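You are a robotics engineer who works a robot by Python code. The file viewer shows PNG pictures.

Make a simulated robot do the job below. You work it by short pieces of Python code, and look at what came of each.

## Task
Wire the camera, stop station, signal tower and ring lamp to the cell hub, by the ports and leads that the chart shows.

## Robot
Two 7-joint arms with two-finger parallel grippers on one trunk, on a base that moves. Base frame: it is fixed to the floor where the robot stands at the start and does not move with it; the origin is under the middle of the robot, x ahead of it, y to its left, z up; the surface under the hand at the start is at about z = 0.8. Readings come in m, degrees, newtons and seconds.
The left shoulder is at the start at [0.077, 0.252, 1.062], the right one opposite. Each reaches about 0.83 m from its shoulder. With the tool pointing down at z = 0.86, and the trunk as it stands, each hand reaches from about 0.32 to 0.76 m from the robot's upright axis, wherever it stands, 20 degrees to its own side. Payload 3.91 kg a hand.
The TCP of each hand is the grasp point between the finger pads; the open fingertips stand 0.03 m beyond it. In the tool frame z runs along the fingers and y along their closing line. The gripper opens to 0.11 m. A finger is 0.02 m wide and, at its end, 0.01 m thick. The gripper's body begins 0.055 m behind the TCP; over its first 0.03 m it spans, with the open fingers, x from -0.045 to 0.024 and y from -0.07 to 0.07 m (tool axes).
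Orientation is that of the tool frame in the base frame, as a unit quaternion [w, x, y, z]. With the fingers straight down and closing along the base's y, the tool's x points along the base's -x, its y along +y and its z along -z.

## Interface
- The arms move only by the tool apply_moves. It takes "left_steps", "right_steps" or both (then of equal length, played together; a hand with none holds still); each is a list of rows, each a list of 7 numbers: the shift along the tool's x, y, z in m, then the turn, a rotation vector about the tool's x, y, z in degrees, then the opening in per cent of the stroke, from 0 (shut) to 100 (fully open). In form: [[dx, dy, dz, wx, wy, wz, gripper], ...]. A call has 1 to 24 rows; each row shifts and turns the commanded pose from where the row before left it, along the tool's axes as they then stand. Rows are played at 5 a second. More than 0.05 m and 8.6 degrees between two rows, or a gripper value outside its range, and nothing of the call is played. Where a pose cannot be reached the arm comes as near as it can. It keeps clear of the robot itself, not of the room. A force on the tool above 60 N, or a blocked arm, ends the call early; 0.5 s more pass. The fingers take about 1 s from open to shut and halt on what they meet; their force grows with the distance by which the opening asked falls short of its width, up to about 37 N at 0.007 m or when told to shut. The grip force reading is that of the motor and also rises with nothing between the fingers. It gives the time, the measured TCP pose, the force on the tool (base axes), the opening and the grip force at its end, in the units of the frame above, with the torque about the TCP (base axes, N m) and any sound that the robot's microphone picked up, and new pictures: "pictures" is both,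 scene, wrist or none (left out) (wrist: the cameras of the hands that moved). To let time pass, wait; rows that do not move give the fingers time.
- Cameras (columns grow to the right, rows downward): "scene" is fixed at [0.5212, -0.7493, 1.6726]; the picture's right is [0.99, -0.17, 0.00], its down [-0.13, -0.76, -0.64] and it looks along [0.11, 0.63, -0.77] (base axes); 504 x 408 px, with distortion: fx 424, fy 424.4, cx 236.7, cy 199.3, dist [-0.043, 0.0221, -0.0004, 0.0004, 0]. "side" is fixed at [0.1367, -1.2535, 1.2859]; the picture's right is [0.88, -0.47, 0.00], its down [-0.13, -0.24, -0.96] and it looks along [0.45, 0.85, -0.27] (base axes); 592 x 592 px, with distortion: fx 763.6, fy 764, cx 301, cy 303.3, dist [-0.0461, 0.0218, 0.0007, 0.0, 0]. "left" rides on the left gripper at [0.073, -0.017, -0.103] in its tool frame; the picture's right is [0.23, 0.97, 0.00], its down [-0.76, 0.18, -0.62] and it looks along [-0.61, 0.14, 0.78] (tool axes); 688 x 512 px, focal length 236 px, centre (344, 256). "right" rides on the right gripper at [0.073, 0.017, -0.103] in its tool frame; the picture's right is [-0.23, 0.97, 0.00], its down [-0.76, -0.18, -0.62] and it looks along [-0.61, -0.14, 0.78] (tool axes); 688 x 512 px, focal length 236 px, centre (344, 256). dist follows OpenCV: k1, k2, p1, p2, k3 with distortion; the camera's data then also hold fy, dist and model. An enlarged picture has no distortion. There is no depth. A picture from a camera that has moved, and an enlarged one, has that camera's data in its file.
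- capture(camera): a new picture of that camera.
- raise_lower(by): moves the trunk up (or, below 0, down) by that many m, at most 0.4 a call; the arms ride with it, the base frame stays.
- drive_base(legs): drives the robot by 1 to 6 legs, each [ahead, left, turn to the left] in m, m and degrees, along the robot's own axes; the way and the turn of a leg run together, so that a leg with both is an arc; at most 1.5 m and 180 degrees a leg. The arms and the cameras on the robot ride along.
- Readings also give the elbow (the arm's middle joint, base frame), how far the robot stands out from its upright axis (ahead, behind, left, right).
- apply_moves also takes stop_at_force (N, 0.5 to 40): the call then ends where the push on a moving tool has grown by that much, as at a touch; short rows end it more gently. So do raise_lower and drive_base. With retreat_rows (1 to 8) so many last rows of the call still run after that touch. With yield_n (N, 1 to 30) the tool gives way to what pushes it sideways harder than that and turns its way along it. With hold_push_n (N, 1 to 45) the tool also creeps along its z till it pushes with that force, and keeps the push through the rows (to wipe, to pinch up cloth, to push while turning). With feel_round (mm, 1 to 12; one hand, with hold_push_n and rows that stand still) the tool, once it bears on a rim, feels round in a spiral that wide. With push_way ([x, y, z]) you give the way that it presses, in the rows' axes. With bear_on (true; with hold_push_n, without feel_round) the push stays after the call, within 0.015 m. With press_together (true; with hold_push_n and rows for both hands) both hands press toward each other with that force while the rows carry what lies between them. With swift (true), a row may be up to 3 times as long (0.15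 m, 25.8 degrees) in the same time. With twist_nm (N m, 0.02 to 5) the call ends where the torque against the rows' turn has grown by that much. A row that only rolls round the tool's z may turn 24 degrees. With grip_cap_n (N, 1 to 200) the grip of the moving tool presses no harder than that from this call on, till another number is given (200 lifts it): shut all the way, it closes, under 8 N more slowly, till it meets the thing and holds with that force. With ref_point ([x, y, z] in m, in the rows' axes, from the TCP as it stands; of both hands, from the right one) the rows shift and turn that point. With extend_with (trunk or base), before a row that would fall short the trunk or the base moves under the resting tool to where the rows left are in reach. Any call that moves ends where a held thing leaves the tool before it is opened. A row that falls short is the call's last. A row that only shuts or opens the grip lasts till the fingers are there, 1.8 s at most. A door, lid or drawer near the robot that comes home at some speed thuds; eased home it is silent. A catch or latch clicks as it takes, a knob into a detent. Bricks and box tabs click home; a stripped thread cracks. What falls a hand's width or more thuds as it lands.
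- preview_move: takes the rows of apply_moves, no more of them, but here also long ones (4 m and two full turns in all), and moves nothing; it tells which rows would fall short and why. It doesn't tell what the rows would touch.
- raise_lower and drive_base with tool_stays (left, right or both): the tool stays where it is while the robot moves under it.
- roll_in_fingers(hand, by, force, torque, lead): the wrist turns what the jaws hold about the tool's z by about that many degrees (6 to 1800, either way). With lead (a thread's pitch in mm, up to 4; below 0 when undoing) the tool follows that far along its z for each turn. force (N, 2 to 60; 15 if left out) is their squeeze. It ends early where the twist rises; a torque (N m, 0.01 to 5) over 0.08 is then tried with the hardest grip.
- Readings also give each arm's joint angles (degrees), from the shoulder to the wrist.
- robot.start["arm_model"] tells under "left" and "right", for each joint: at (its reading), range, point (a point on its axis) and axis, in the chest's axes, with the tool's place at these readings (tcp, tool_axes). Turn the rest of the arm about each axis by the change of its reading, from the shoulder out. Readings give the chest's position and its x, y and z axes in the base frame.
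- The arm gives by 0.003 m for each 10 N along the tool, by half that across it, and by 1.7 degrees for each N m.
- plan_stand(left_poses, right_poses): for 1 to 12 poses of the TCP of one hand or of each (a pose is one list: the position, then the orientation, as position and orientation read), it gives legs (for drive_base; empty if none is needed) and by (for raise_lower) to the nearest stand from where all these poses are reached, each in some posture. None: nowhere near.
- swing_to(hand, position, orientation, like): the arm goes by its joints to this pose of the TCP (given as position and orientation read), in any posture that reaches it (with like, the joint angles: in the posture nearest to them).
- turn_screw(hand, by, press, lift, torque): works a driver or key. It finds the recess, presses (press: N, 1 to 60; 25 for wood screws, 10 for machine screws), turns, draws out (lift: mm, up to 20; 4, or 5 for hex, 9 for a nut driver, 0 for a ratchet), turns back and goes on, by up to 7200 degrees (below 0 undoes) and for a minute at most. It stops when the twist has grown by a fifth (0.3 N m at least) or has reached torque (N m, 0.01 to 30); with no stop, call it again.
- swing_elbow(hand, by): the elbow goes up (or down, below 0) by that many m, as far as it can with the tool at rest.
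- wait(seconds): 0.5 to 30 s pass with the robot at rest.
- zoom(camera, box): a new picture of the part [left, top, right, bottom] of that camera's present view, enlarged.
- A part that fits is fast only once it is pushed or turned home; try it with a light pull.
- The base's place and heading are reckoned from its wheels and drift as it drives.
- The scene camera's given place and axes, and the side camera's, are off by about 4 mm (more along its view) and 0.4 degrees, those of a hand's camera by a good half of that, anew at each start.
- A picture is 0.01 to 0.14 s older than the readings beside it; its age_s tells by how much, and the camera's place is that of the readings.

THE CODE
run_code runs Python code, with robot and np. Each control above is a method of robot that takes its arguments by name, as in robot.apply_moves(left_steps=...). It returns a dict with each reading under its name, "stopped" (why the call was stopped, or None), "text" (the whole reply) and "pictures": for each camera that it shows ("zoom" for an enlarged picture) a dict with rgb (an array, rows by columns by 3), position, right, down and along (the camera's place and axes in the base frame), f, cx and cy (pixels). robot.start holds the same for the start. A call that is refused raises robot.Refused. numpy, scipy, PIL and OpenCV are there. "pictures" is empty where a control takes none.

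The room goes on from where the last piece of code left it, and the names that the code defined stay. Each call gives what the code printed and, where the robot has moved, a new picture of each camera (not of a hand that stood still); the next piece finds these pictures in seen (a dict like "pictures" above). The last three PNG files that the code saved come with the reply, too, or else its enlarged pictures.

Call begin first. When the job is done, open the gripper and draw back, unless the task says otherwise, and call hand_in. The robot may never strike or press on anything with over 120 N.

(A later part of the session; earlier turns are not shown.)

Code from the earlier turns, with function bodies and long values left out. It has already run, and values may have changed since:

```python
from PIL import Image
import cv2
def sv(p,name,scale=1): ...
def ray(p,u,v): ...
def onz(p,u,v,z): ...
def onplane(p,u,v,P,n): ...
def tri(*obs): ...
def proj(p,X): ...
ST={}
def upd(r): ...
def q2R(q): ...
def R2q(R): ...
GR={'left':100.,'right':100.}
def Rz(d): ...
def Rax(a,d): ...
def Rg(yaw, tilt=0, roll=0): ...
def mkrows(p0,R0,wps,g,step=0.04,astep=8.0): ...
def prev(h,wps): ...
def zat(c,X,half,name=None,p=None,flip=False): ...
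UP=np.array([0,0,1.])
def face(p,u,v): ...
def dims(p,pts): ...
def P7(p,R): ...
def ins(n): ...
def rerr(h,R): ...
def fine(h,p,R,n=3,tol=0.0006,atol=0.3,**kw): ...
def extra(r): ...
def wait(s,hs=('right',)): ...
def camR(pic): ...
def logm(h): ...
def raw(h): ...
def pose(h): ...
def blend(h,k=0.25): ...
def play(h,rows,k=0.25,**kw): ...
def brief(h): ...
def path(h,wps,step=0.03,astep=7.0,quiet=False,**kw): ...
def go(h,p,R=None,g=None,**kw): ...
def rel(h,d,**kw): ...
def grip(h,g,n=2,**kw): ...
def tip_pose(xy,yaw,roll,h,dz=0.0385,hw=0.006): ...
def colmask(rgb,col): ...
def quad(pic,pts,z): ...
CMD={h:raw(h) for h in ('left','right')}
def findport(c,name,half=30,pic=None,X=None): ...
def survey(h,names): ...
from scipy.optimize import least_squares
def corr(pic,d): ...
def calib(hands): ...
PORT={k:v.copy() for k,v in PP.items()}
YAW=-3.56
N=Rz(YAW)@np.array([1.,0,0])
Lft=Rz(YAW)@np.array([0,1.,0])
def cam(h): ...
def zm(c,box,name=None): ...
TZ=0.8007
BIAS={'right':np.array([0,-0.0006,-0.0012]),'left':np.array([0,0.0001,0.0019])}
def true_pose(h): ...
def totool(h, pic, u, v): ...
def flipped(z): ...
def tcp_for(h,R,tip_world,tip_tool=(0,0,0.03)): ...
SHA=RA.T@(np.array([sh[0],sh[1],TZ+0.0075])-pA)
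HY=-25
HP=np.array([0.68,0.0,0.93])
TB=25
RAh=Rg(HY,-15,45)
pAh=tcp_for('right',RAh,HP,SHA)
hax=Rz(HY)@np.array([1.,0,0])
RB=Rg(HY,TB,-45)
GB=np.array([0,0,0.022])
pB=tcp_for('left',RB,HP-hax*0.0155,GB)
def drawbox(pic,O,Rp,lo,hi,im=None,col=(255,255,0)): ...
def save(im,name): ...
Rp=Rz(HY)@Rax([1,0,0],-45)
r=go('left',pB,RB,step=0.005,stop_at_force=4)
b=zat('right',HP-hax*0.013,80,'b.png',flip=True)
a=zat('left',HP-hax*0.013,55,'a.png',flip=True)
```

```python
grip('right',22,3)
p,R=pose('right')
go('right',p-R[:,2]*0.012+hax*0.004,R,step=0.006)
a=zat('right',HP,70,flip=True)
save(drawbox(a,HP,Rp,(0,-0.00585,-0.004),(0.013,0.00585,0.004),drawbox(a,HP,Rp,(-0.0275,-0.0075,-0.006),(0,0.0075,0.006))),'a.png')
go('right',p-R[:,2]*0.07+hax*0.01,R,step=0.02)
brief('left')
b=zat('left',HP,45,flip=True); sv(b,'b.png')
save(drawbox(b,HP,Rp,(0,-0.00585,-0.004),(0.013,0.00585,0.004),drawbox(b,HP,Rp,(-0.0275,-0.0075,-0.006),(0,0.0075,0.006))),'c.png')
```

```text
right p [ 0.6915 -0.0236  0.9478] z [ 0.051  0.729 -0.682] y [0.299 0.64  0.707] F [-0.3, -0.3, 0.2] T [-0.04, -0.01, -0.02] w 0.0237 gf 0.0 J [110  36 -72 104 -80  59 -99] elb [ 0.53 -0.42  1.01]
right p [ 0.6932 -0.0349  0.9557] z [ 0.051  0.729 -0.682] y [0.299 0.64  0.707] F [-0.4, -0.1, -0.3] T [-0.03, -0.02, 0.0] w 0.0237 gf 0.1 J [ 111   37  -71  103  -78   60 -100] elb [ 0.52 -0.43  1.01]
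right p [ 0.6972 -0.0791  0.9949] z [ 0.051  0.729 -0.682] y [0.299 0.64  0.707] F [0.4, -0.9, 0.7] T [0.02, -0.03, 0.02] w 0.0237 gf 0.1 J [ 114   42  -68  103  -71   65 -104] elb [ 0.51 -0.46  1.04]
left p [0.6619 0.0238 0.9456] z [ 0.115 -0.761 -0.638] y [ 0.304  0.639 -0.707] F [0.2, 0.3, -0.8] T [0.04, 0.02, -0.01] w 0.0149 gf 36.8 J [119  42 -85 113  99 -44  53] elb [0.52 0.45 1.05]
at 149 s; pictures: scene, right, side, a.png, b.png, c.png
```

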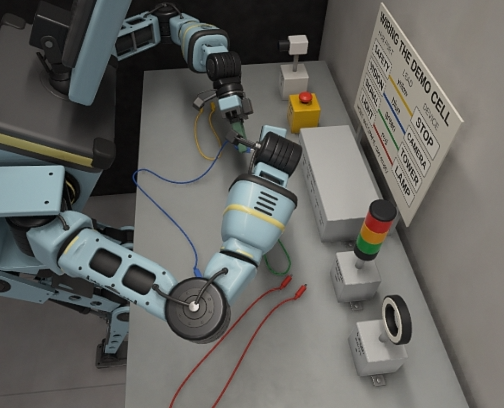

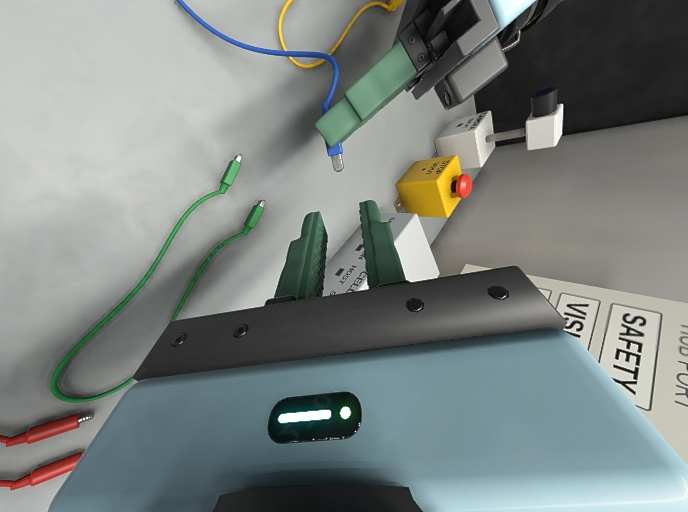

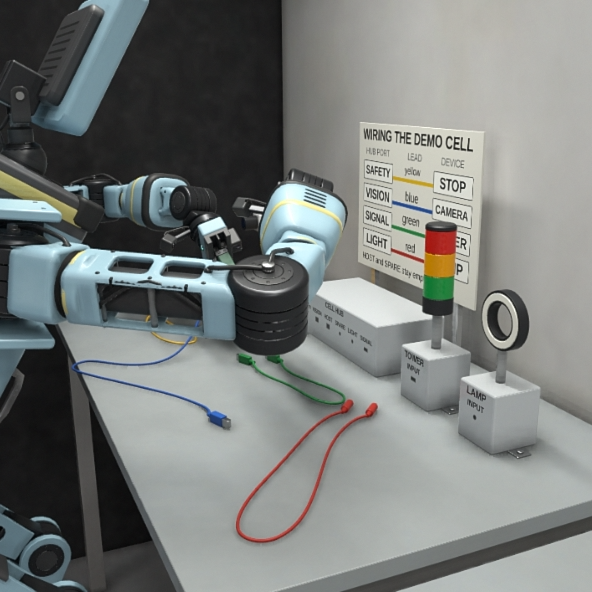

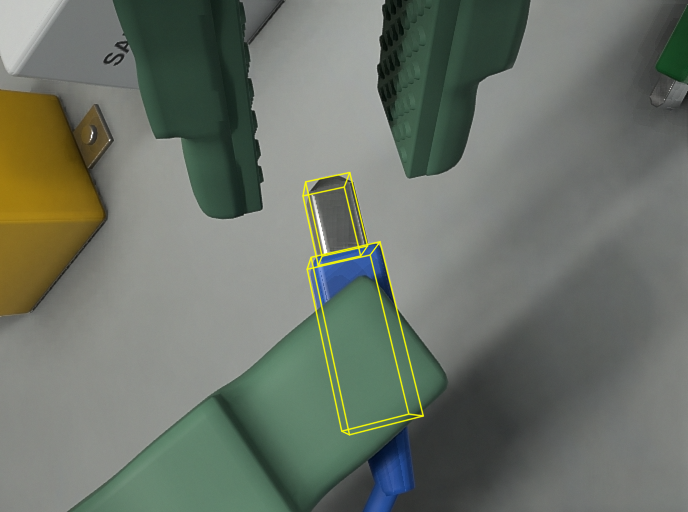

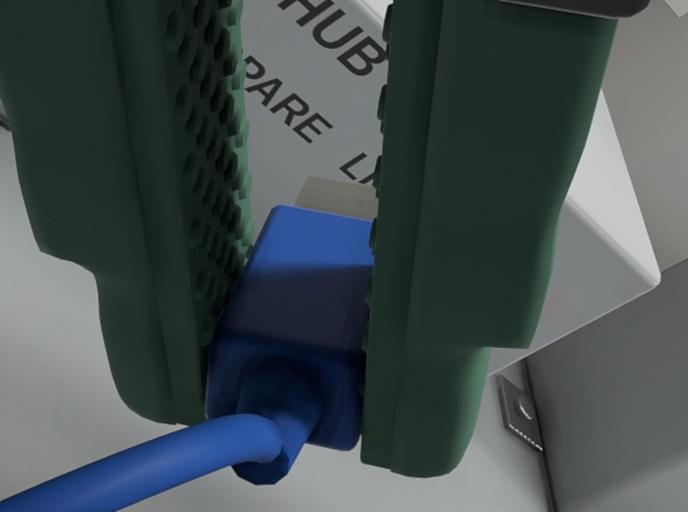

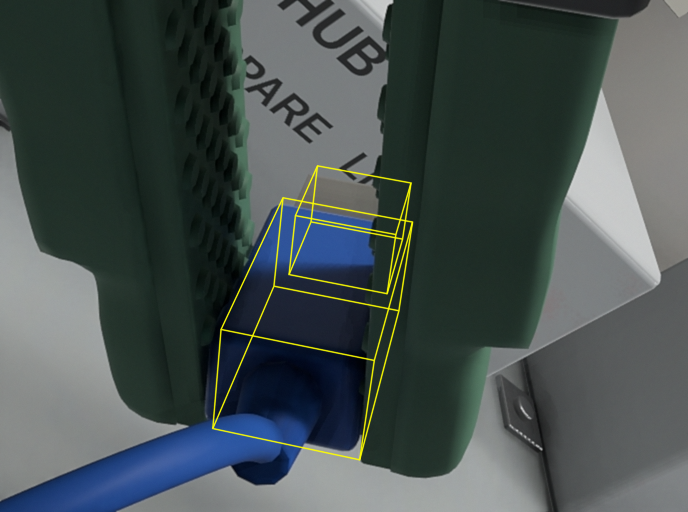

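```python
go('right',[0.62,-0.22,1.12],Rg(-20,0,15))
def axis_tool(t): return np.array([-np.cos(np.radians(t)),0,np.sin(np.radians(t))])
TIP={'left':GB+axis_tool(TB)*(0.0155+0.013)}
RI=Rg(YAW,TB)
def at_port(h,n,gap,R,off=(0,0)): return tcp_for(h,R,PORT[n]-N*gap+Lft*off[0]+UP*off[1],TIP[h])
path('left',[([0.66,0.12,1.0],Rg(-10,TB,-20)),([0.68,0.33,0.98],RI),(at_port('left','CAMERA',0.05,RI)+[0,0,0.03],RI),(at_port('left','CAMERA',0.02,RI),RI)],step=0.02,astep=5)
a=zat('left',PORT['CAMERA'],45,'a.png',flip=True)
b=zat('side',PORT['CAMERA']-N*0.02,45,'b.png')
```

```text
right p [ 0.6226 -0.2195  1.1214] z [ 0.083  0.245 -0.966] y [0.329 0.908 0.259] F [0.4, 0.3, -0.2] T [0.02, -0.02, 0.0] w 0.0237 gf 0.1 J [140  50 -69 106 -65 104 -95] elb [ 0.46 -0.49  1.14]
left p [0.7983 0.3835 0.8622] z [ 0.429 -0.023 -0.903] y [0.061 0.998 0.003] F [-0.4, 0.2, -0.3] T [0.02, -0.01, -0.01] w 0.0149 gf 36.9 J [ 127   59 -101   91   79  -61   33] elb [0.44 0.52 1.07]
at 158 s; pictures: scene, right, left, side, a.png, b.png
```

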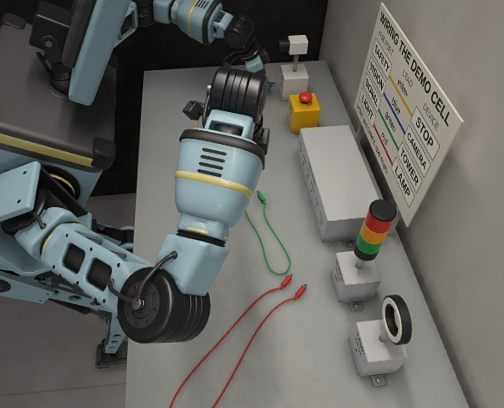

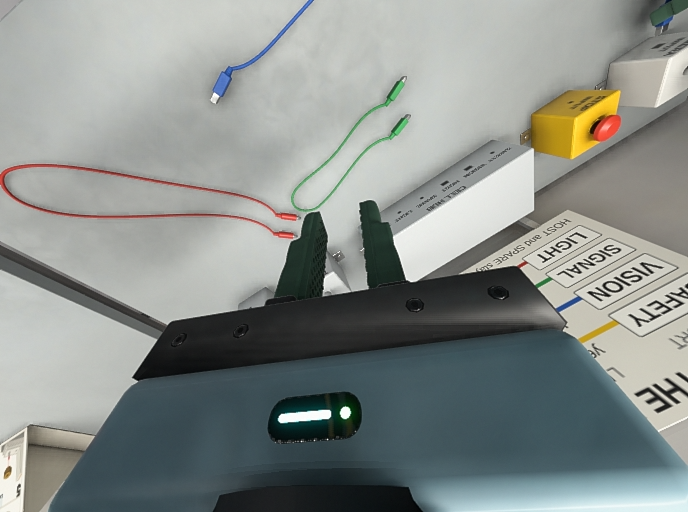

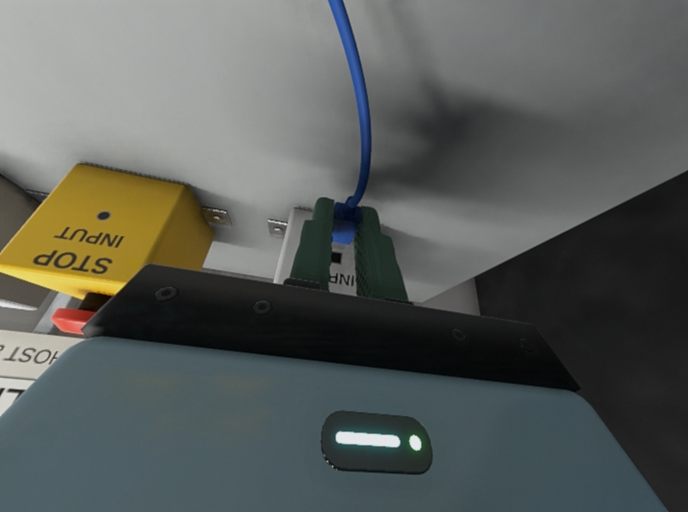

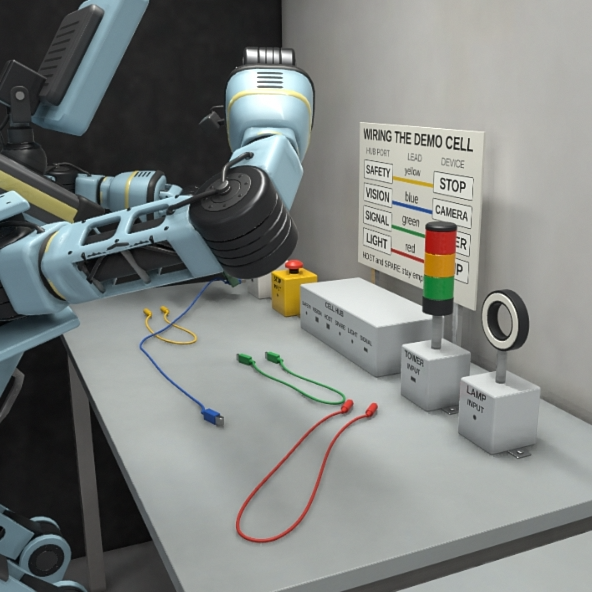

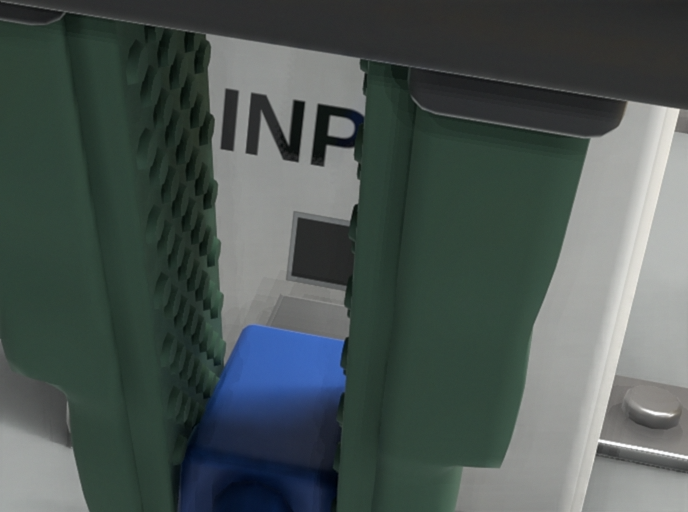

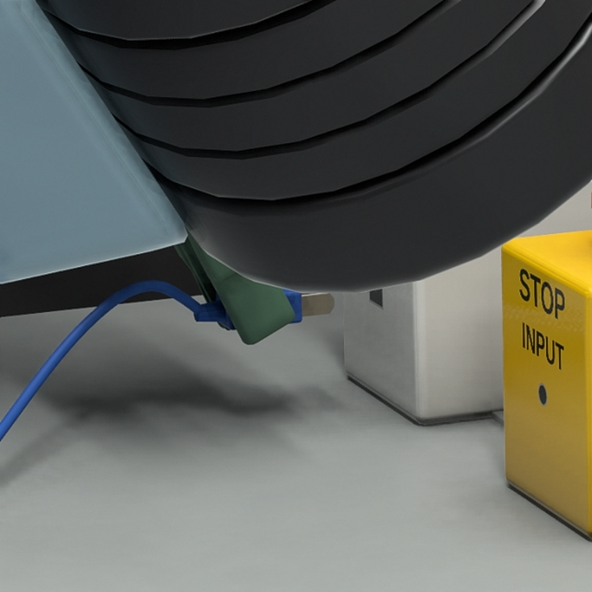

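```python
r=upd(robot.swing_elbow(hand='right',by=0.08)); extra(r); brief('right')
go('left',at_port('left','CAMERA',0.004,RI),RI,step=0.004,stop_at_force=3)
a=zat('left',PORT['CAMERA'],43,flip=True)
b=zat('side',PORT['CAMERA']-N*0.01,30)
def crop(pic,X,half,k):
    u,v=proj(pic,X);H,W=pic['rgb'].shape[:2];l=int(np.clip(u-half,0,W-2*half));t=int(np.clip(v-half,0,H-2*half))
    z=dict(pic);z['rgb']=cv2.resize(pic['rgb'][t:t+2*half,l:l+2*half].astype(np.uint8),None,fx=k,fy=k,interpolation=cv2.INTER_CUBIC)
    z['f']=pic['f']*k;z['cx']=(pic['cx']-l+.5)*k-.5;z['cy']=(pic['cy']-t+.5)*k-.5;return z
a2=crop(a,PORT['CAMERA'],110,3);sv(a2,'a.png');sv(b,'b.png')
```

```text
right p [ 0.6215 -0.2201  1.1215] z [ 0.083  0.245 -0.966] y [0.329 0.908 0.259] F [-0.1, -0.9, -0.4] T [-0.01, -0.02, 0.02] w 0.0237 gf 0.1 J [ 167   51 -104  106  -53   88 -105] elb [ 0.41 -0.49  1.22]
left p [0.8155 0.3816 0.862 ] z [ 0.429 -0.023 -0.903] y [0.061 0.998 0.003] F [0.5, -1.0, 0.6] T [0.0, 0.01, 0.0] w 0.0149 gf 37.3 J [ 126   56 -100   87   80  -61   31] elb [0.46 0.51 1.07]
at 160 s; pictures: scene, left, side, a.png, b.png
```

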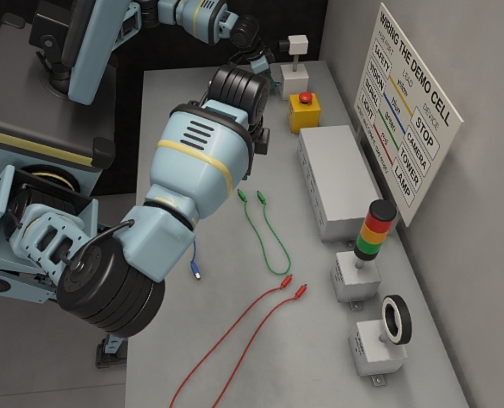

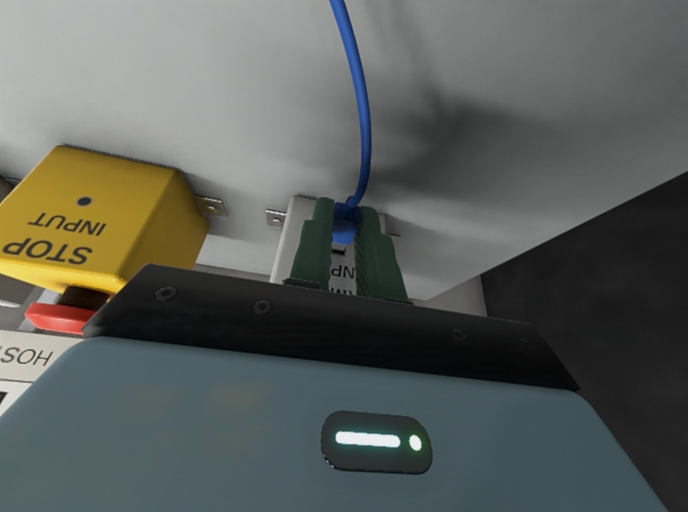

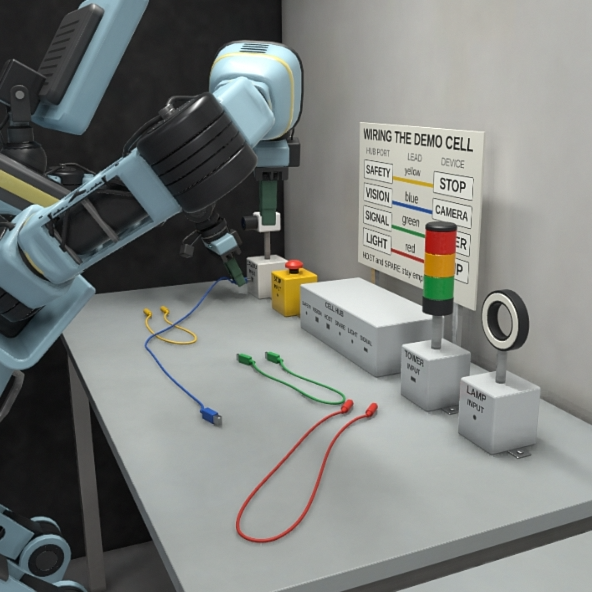

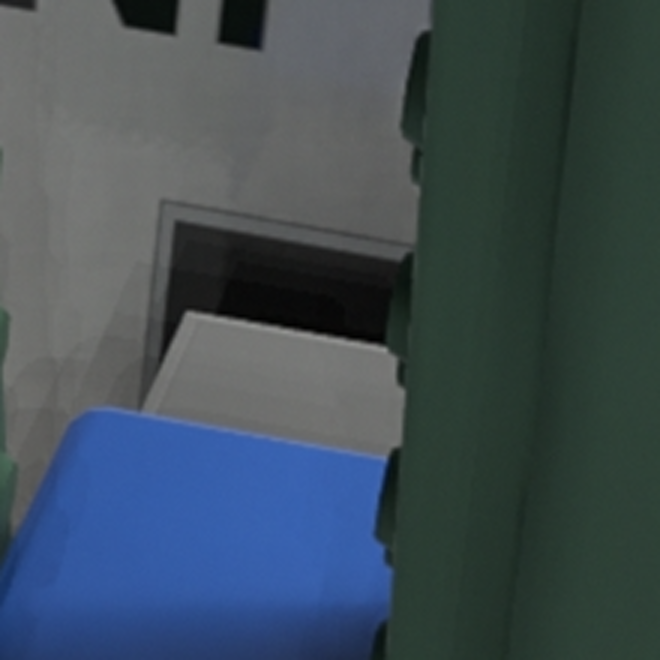

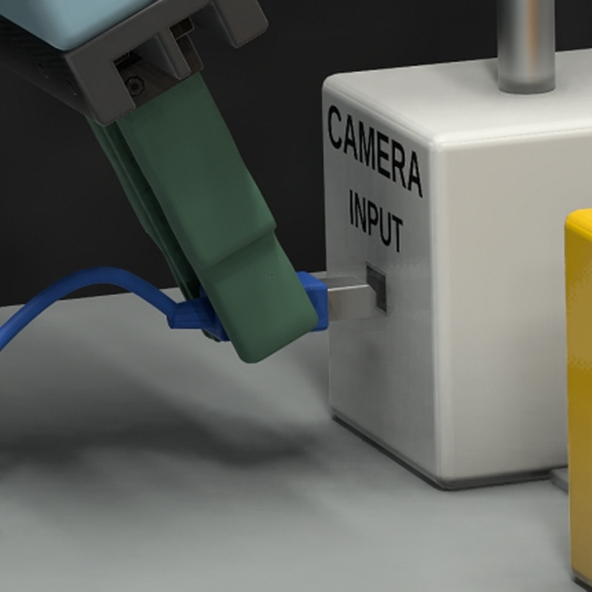

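```python
FR=np.column_stack([N,Lft,UP])
def offs(n,items):
    # items: (pic, port feature (y,z), its pixel, plug feature (y,z), its pixel); returns plug feature offset (along N, left, up)
    def res(x):
        out=[]
        for pic,pf,pp,qf,qq in items:
            Xp=PORT[n]+FR@np.array([0,*pf]); Xq=PORT[n]+FR@(np.array([0,*qf])+x)
            s=pic['f']/((Xp-pic['position'])@pic['along'])
            out+=list(((proj(pic,Xq)-proj(pic,Xp))-(np.array(qq)-np.array(pp)))/s*1000)
        return out
    s=least_squares(res,np.zeros(3),x_scale=1e-3); print('offset mm (along,left,up)',(s.x*1000).round(2),'res',np.round(s.fun,2)); return s.x
x=offs('CAMERA',[(b,(-0.00655,0.00455),(386,276),(-0.00585,0.004),(372,285)),(a2,(0.00655,0.00455),(175,220),(0.00585,0.004),(186,311))])
b2=crop(b,PORT['CAMERA']+[0.003,0.003,0],70,5); print(proj(b,PORT['CAMERA']))
b2=dict(b);b2=crop(b,onplane(b,365,292,PORT['CAMERA'],N),60,5);sv(b2,'b.png')
```

```text
offset mm (along,left,up) [-3.69 -0.72 -1.37] res [-0.02  0.05  0.01 -0.05]
[333.5412 287.4231]
at 160 s; pictures: b.png
```

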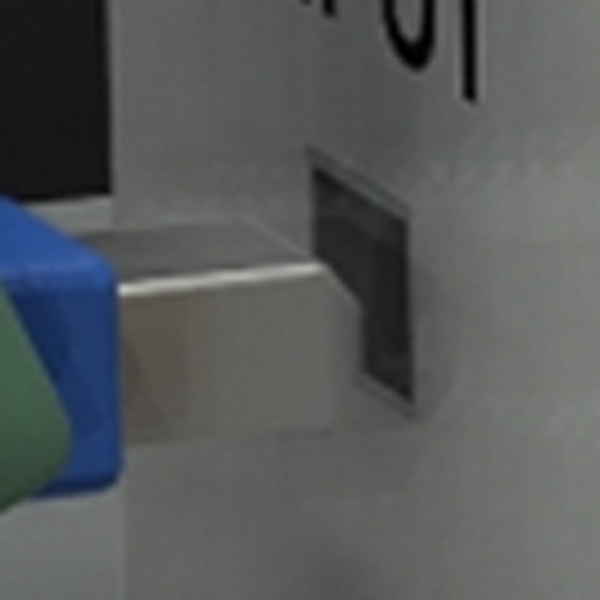

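```python
def trel(h,dw,n=1,extra_rows=0,**kw):
    # pure relative move, given in base axes, without blending in reading noise
    p,R=pose(h); d=R.T@np.asarray(dw,float)/n
    rows=[[*map(float,d),0,0,0,GR[h]]]*n+[[0,0,0,0,0,0,GR[h]]]*extra_rows
    return play(h,rows,k=0,**kw)
def show(h,n):
    p,R=raw(h); t=p+R@(BIAS[h]+TIP[h])-PORT[n]
    print('  tip mm (in,left,up)',(FR.T@t*1000).round(1),'F',(FR.T@np.array(ST[h+'_force'])).round(1),'T',ST[h+'_wrist_torque'],'w',ST[h+'_width'])
trel('left',Lft*0.0007+UP*0.0013,1,2); show('left','CAMERA')
for i in range(4):
    r=trel('left',N*0.003,3,2,stop_at_force=6); show('left','CAMERA')
    if r['stopped']: break
a=zat('left',PORT['CAMERA'],43,'a.png',flip=True)
b=zat('side',PORT['CAMERA'],30,'b.png')
```

```text
tip mm (in,left,up) [-1.8 -0.   0.8] F [-0.2 -0.1  0.2] T [0.0, 0.01, 0.0] w 0.0149
  tip mm (in,left,up) [-1.3 -0.1  0.5] F [ 0.5  0.8 -0.7] T [0.02, 0.02, -0.01] w 0.0149
  tip mm (in,left,up) [ 2.3  0.6 -0.1] F [-1.7  0.2 -1.7] T [0.04, 0.1, -0.01] w 0.0149
  tip mm (in,left,up) [ 3.5  0.7 -0.3] F [-4.1  0.4 -2.5] T [0.05, 0.16, -0.02] w 0.0149
  tip mm (in,left,up) [7.1 0.2 0.9] F [-5.   0.4 -2.6] T [0.03, 0.2, 0.01] w 0.0149
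at 166 s; pictures: scene, left, side, a.png, b.png
```

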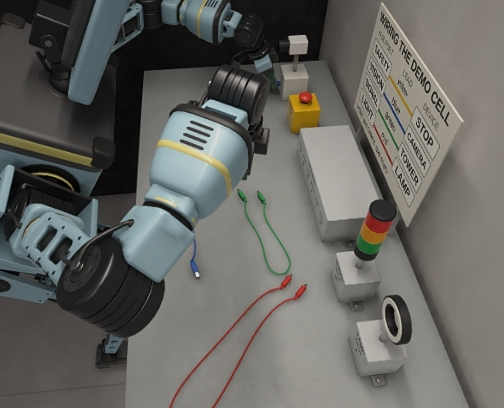

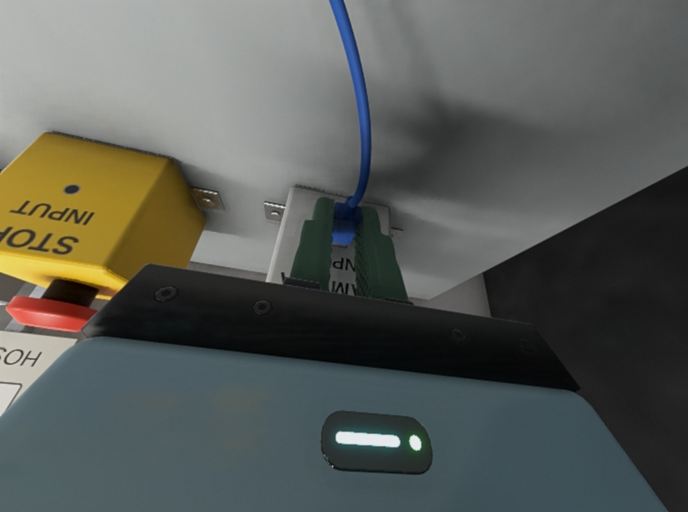

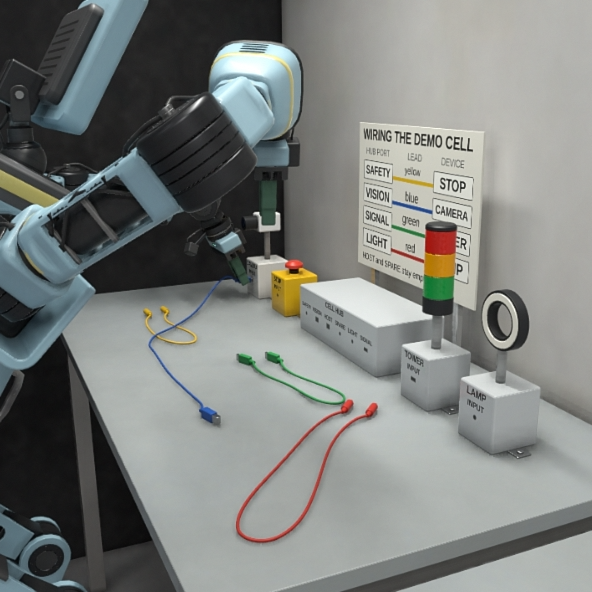

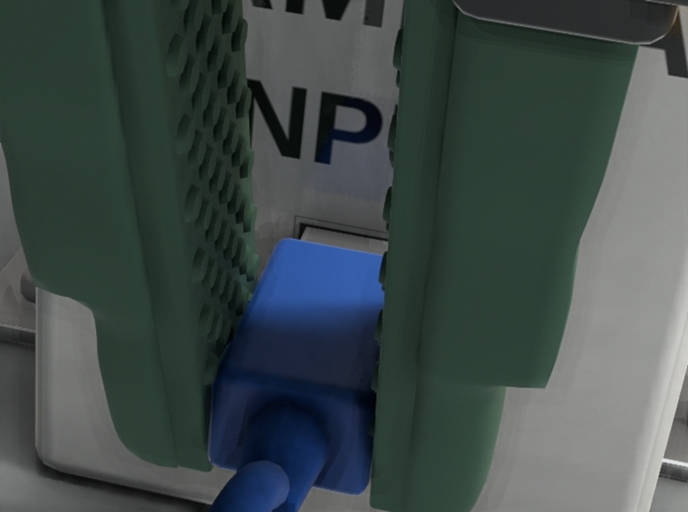

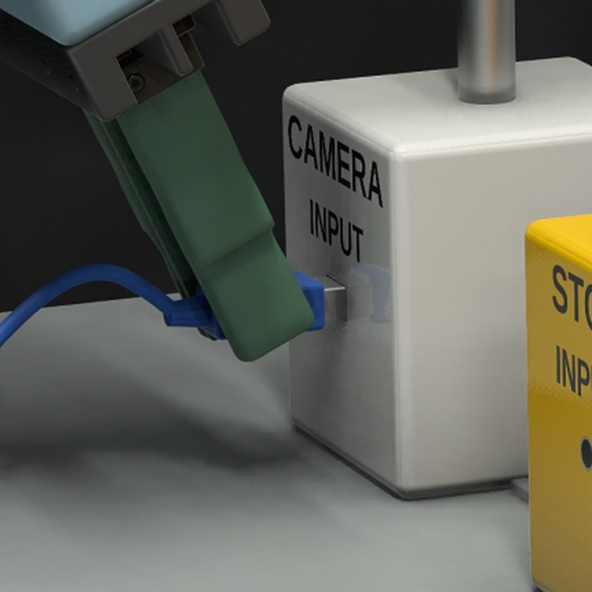

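```python
trel('left',-UP*0.0003,1,2); show('left','CAMERA')
for i in range(7):
    r=trel('left',N*0.0015,2,3,stop_at_force=12); show('left','CAMERA')
    if r['stopped'] or -(np.array(ST['left_force'])@N)>15: break
a=zat('left',PORT['CAMERA'],43,'a.png',flip=True)
b=zat('side',PORT['CAMERA'],30,'b.png')
```

```text
tip mm (in,left,up) [7.1 0.2 0.9] F [-3.9  0.6 -1.8] T [0.0, 0.2, -0.03] w 0.0149
  tip mm (in,left,up) [7.6 0.2 1. ] F [-7.7 -0.5 -1.9] T [-0.01, 0.22, -0.02] w 0.0149
  tip mm (in,left,up) [ 8.1  1.5 -0.3] F [-9.5  0.2 -2.8] T [0.02, 0.26, 0.02] w 0.0149
  (pose differs from command by mm [-4.6  0.7  0.2] deg 1.0 )
  tip mm (in,left,up) [7.9 1.3 0.4] F [-12.4   0.3  -2.1] T [0.05, 0.31, -0.01] w 0.0149
  >> heard: snap
  tip mm (in,left,up) [10.8 -0.1  0.7] F [-7.3  0.4 -2.2] T [0.02, 0.26, 0.05] w 0.0149
  tip mm (in,left,up) [12.1  0.8  1.2] F [-8.9  0.2 -1.9] T [0.01, 0.28, 0.03] w 0.0149
  tip mm (in,left,up) [12.2  0.8  1.1] F [-13.7   1.2  -0.8] T [0.02, 0.32, 0.04] w 0.0149
  tip mm (in,left,up) [12.2  1.   0.9] F [-16.    0.9  -1.7] T [0.02, 0.32, 0.03] w 0.0149
at 175 s; pictures: scene, left, side, a.png, b.png
```

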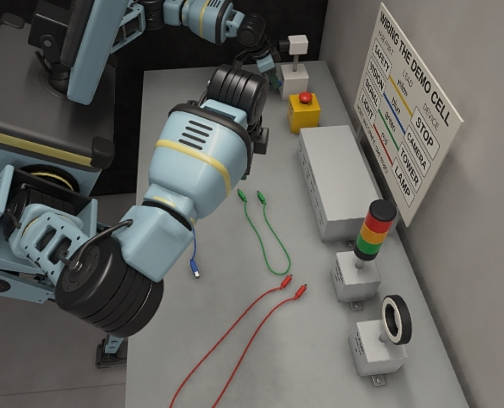

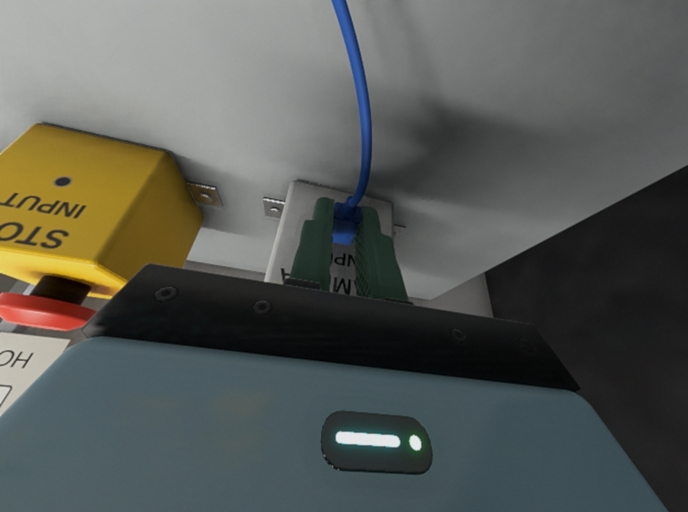

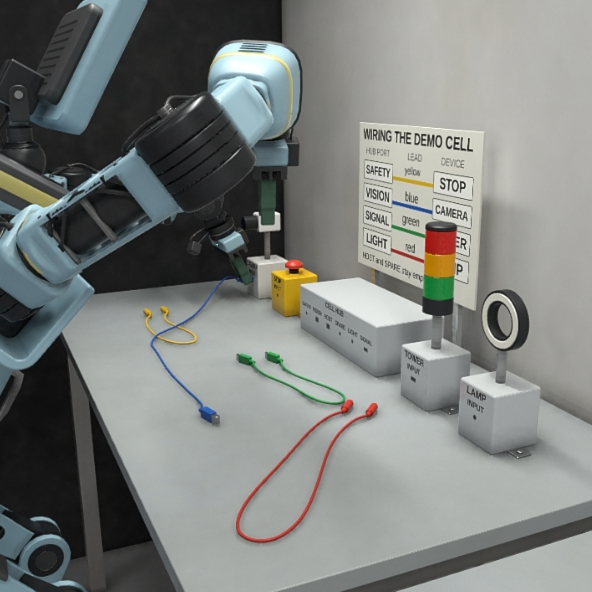

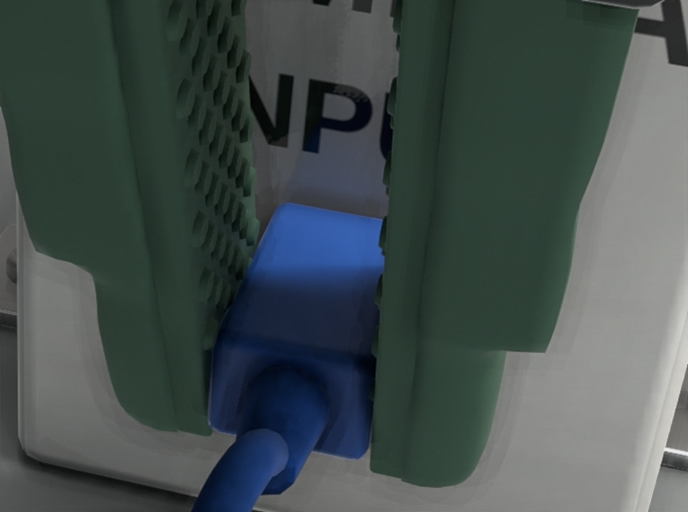

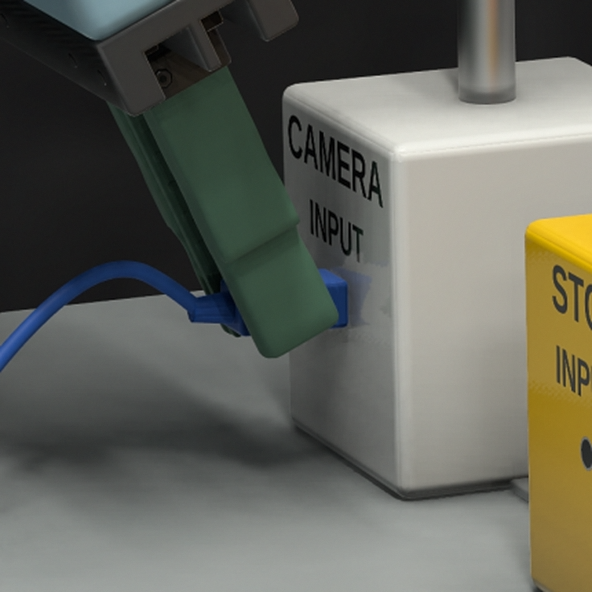

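```python
def fN(h,s=0.5):
    upd(robot.wait(seconds=s)); return FR.T@np.array(ST[h+'_force'])
def relieve(h,n,target=0.0):
    for i in range(6):
        f=fN(h)[0]
        if abs(f-target)<0.8: break
        trel(h,N*np.clip((f-target)/2600,-0.003,0.003),2,1)
    show(h,n)
relieve('left','CAMERA',0); relieve('left','CAMERA',2.5); b=zat('side',PORT['CAMERA'],30,'a.png')
relieve('left','CAMERA',-8); relieve('left','CAMERA',-0.5)
CMD['left']=raw('left')
grip('left',28,3)
p,R=pose('left'); go('left',p-R[:,2]*0.05-N*0.005,R,step=0.012)
b=zat('side',PORT['CAMERA'],30,'b.png'); a=zat('left',PORT['CAMERA'],50,'c.png',flip=True)
```

```text
(pose differs from command by mm [ 4.2 -0.6  0.4] deg 0.4 )
  tip mm (in,left,up) [12.2  0.8  1. ] F [-0.5 -1.4 -3.7] T [-0.01, 0.13, 0.01] w 0.0149
  tip mm (in,left,up) [12.3  0.7  1.1] F [ 2.9  0.5 -2.3] T [0.0, 0.03, -0.02] w 0.0149
  tip mm (in,left,up) [12.2  0.9  1.1] F [-7.2  0.5 -1.7] T [0.0, 0.18, -0.01] w 0.0149
  tip mm (in,left,up) [12.2  0.9  1. ] F [-1.1  0.  -2.9] T [0.0, 0.12, 0.02] w 0.0149
left p [0.8307 0.3821 0.8639] z [ 0.419 -0.025 -0.907] y [0.061 0.998 0.001] F [-0.5, -0.2, -0.5] T [0.0, -0.01, 0.0] w 0.0305 gf 0.1 J [125  54 -99  82  81 -61  28] elb [0.47 0.5  1.07]
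left p [0.8029 0.3833 0.9099] z [ 0.419 -0.027 -0.907] y [ 0.062  0.998 -0.001] F [0.0, -0.2, -0.2] T [-0.02, 0.01, 0.01] w 0.0305 gf 0.1 J [ 132   58 -101   89   83  -66   30] elb [0.45 0.52 1.09]
at 187 s; pictures: scene, left, side, a.png, b.png, c.png
```

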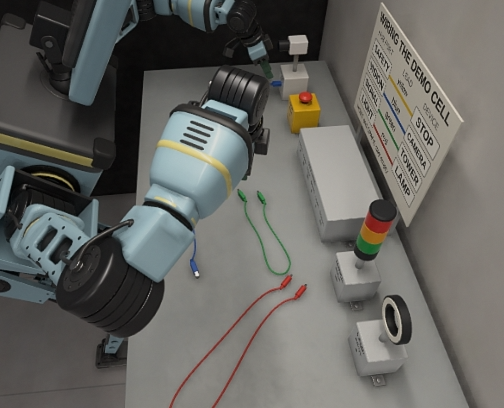

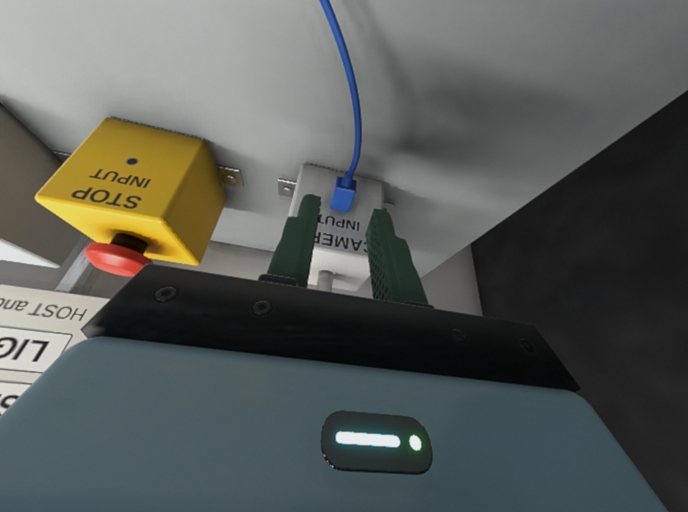

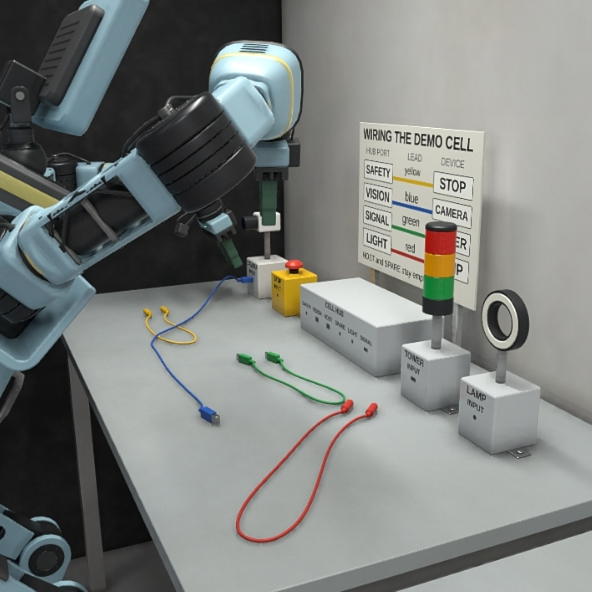

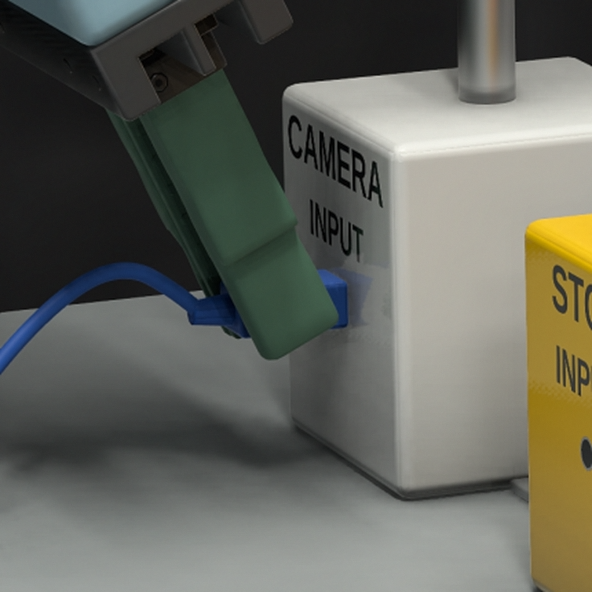

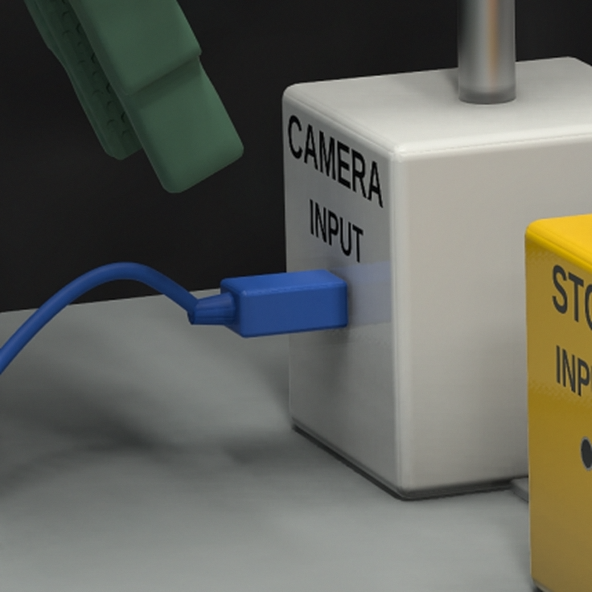

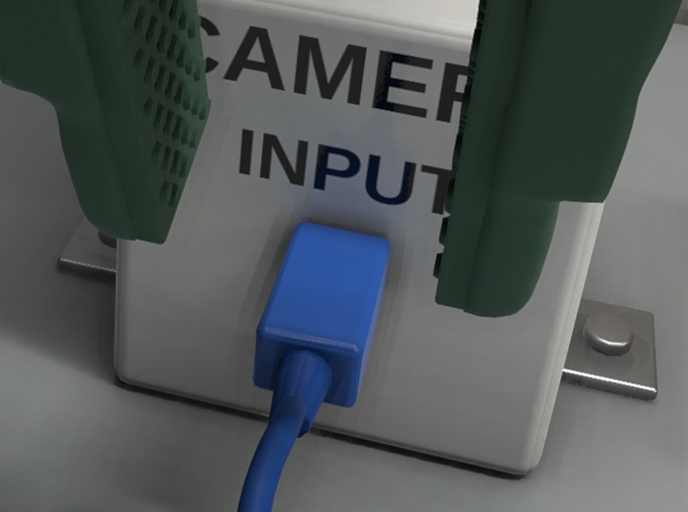

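```python
go('left',[0.68,0.30,1.0],Rg(-10,TB,-20))
X=onz(seen['scene'],196,271,0.808); print(X)
go('right',[0.58,-0.25,1.0],Rg(-60,-5))
go('right',[X[0]+0.003,X[1]-0.02,0.885],Rg(-80,-15),g=20)
a=zat('right',X+[-0.005,0,0],60,'a.png',flip=True)
```

```text
left p [0.6803 0.3008 0.9992] z [ 0.369 -0.381 -0.848] y [ 0.162  0.924 -0.345] F [-0.2, -0.1, -0.6] T [-0.01, 0.0, 0.02] w 0.0305 gf 0.0 J [137  72 -89 115 102 -69  38] elb [0.37 0.56 1.09]
[ 0.5114 -0.2443  0.808 ]
right p [ 0.5795 -0.2503  0.9995] z [-0.041  0.072 -0.997] y [0.865 0.501 0.   ] F [0.3, -0.4, -0.6] T [0.04, 0.01, -0.01] w 0.0237 gf 0.1 J [150  59 -98 122 -66  93 -57] elb [ 0.42 -0.52  1.15]
right p [ 0.513  -0.2651  0.8839] z [-0.044  0.25  -0.967] y [ 0.985  0.172 -0.001] F [0.1, -0.1, 0.0] T [0.01, -0.02, 0.02] w 0.0218 gf 0.1 J [ 136   76 -104  139  -79   76  -40] elb [ 0.35 -0.57  1.08]
at 192 s; pictures: scene, right, left, side, a.png
```

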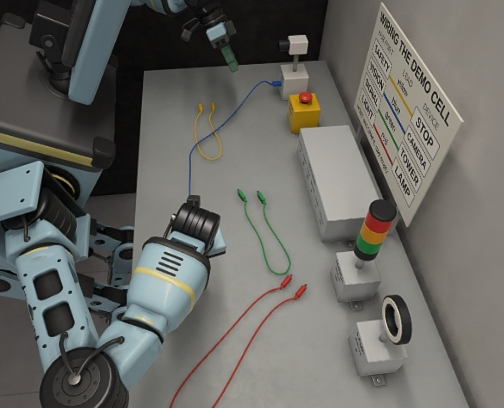

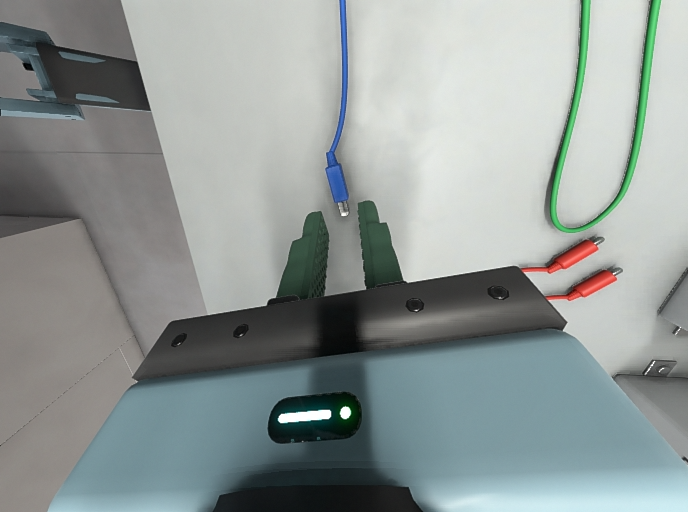

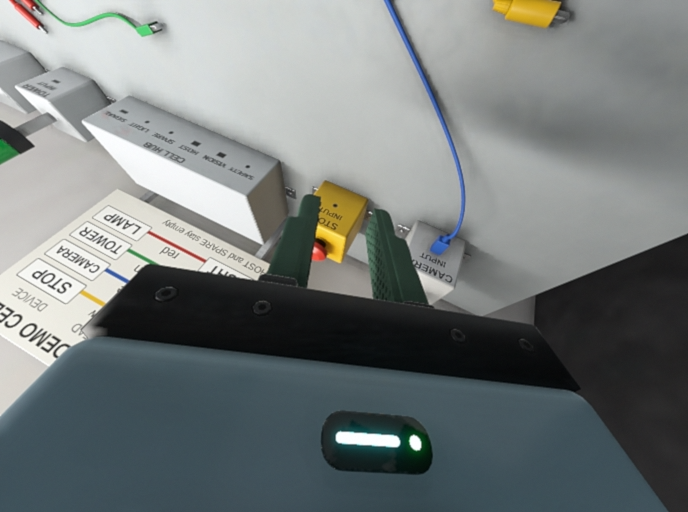

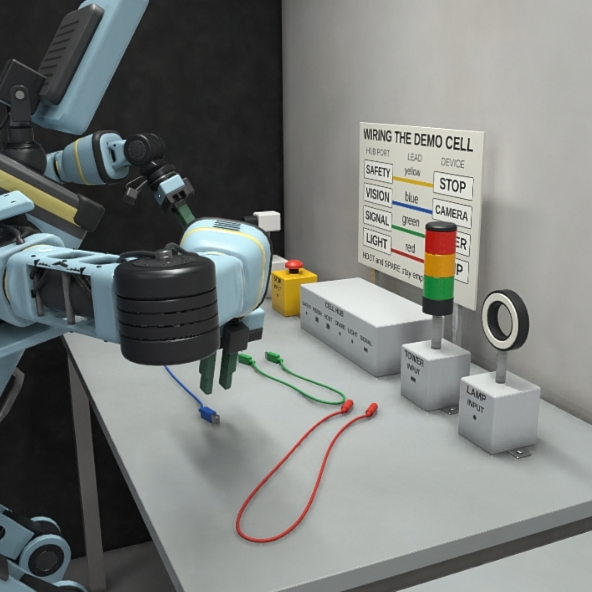

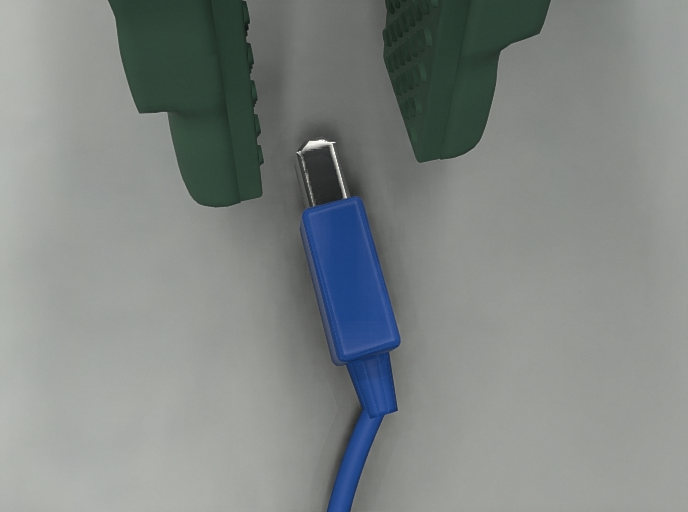

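```python
def nose_down(h,c,yaw,L,tilt=-15,lead=0.0122,g=20):
    ax=Rz(yaw)@np.array([1.,0,0]); R=Rg(yaw,tilt); sh=c+ax*L/2
    tipw=sh+ax*lead; tipw[2]=TZ+0.0036; t=tcp_for(h,R,tipw)
    go(h,t+[0,0,0.02],R,g=g); go(h,t,R,step=0.005,stop_at_force=3)
    return sh,ax
c,yaw=quad(a,[(303,209),(360,195),(401,347),(340,362)],TZ+0.015)
sh,ax=nose_down('right',c,yaw,0.027)
a=zat('right',sh-[0,0,0.007],60,'a.png',flip=True)
```

```text
centre [ 0.5056 -0.2391  0.8157] yaw -78.6 [0.011, 0.0275, 0.0111, 0.0273]
right p [ 0.5124 -0.2713  0.8525] z [-0.052  0.247 -0.968] y [ 0.98   0.199 -0.001] F [0.1, 0.7, 0.1] T [0.01, 0.02, -0.04] w 0.0218 gf 0.0 J [ 132   77 -106  138  -84   73  -43] elb [ 0.34 -0.57  1.07]
right p [ 0.5131 -0.2718  0.8321] z [-0.051  0.257 -0.965] y [0.98  0.199 0.001] F [0.3, 0.7, 0.2] T [0.02, 0.0, -0.01] w 0.0218 gf 0.1 J [ 129   77 -107  138  -87   70  -44] elb [ 0.35 -0.57  1.07]
at 194 s; pictures: scene, right, side, a.png
```

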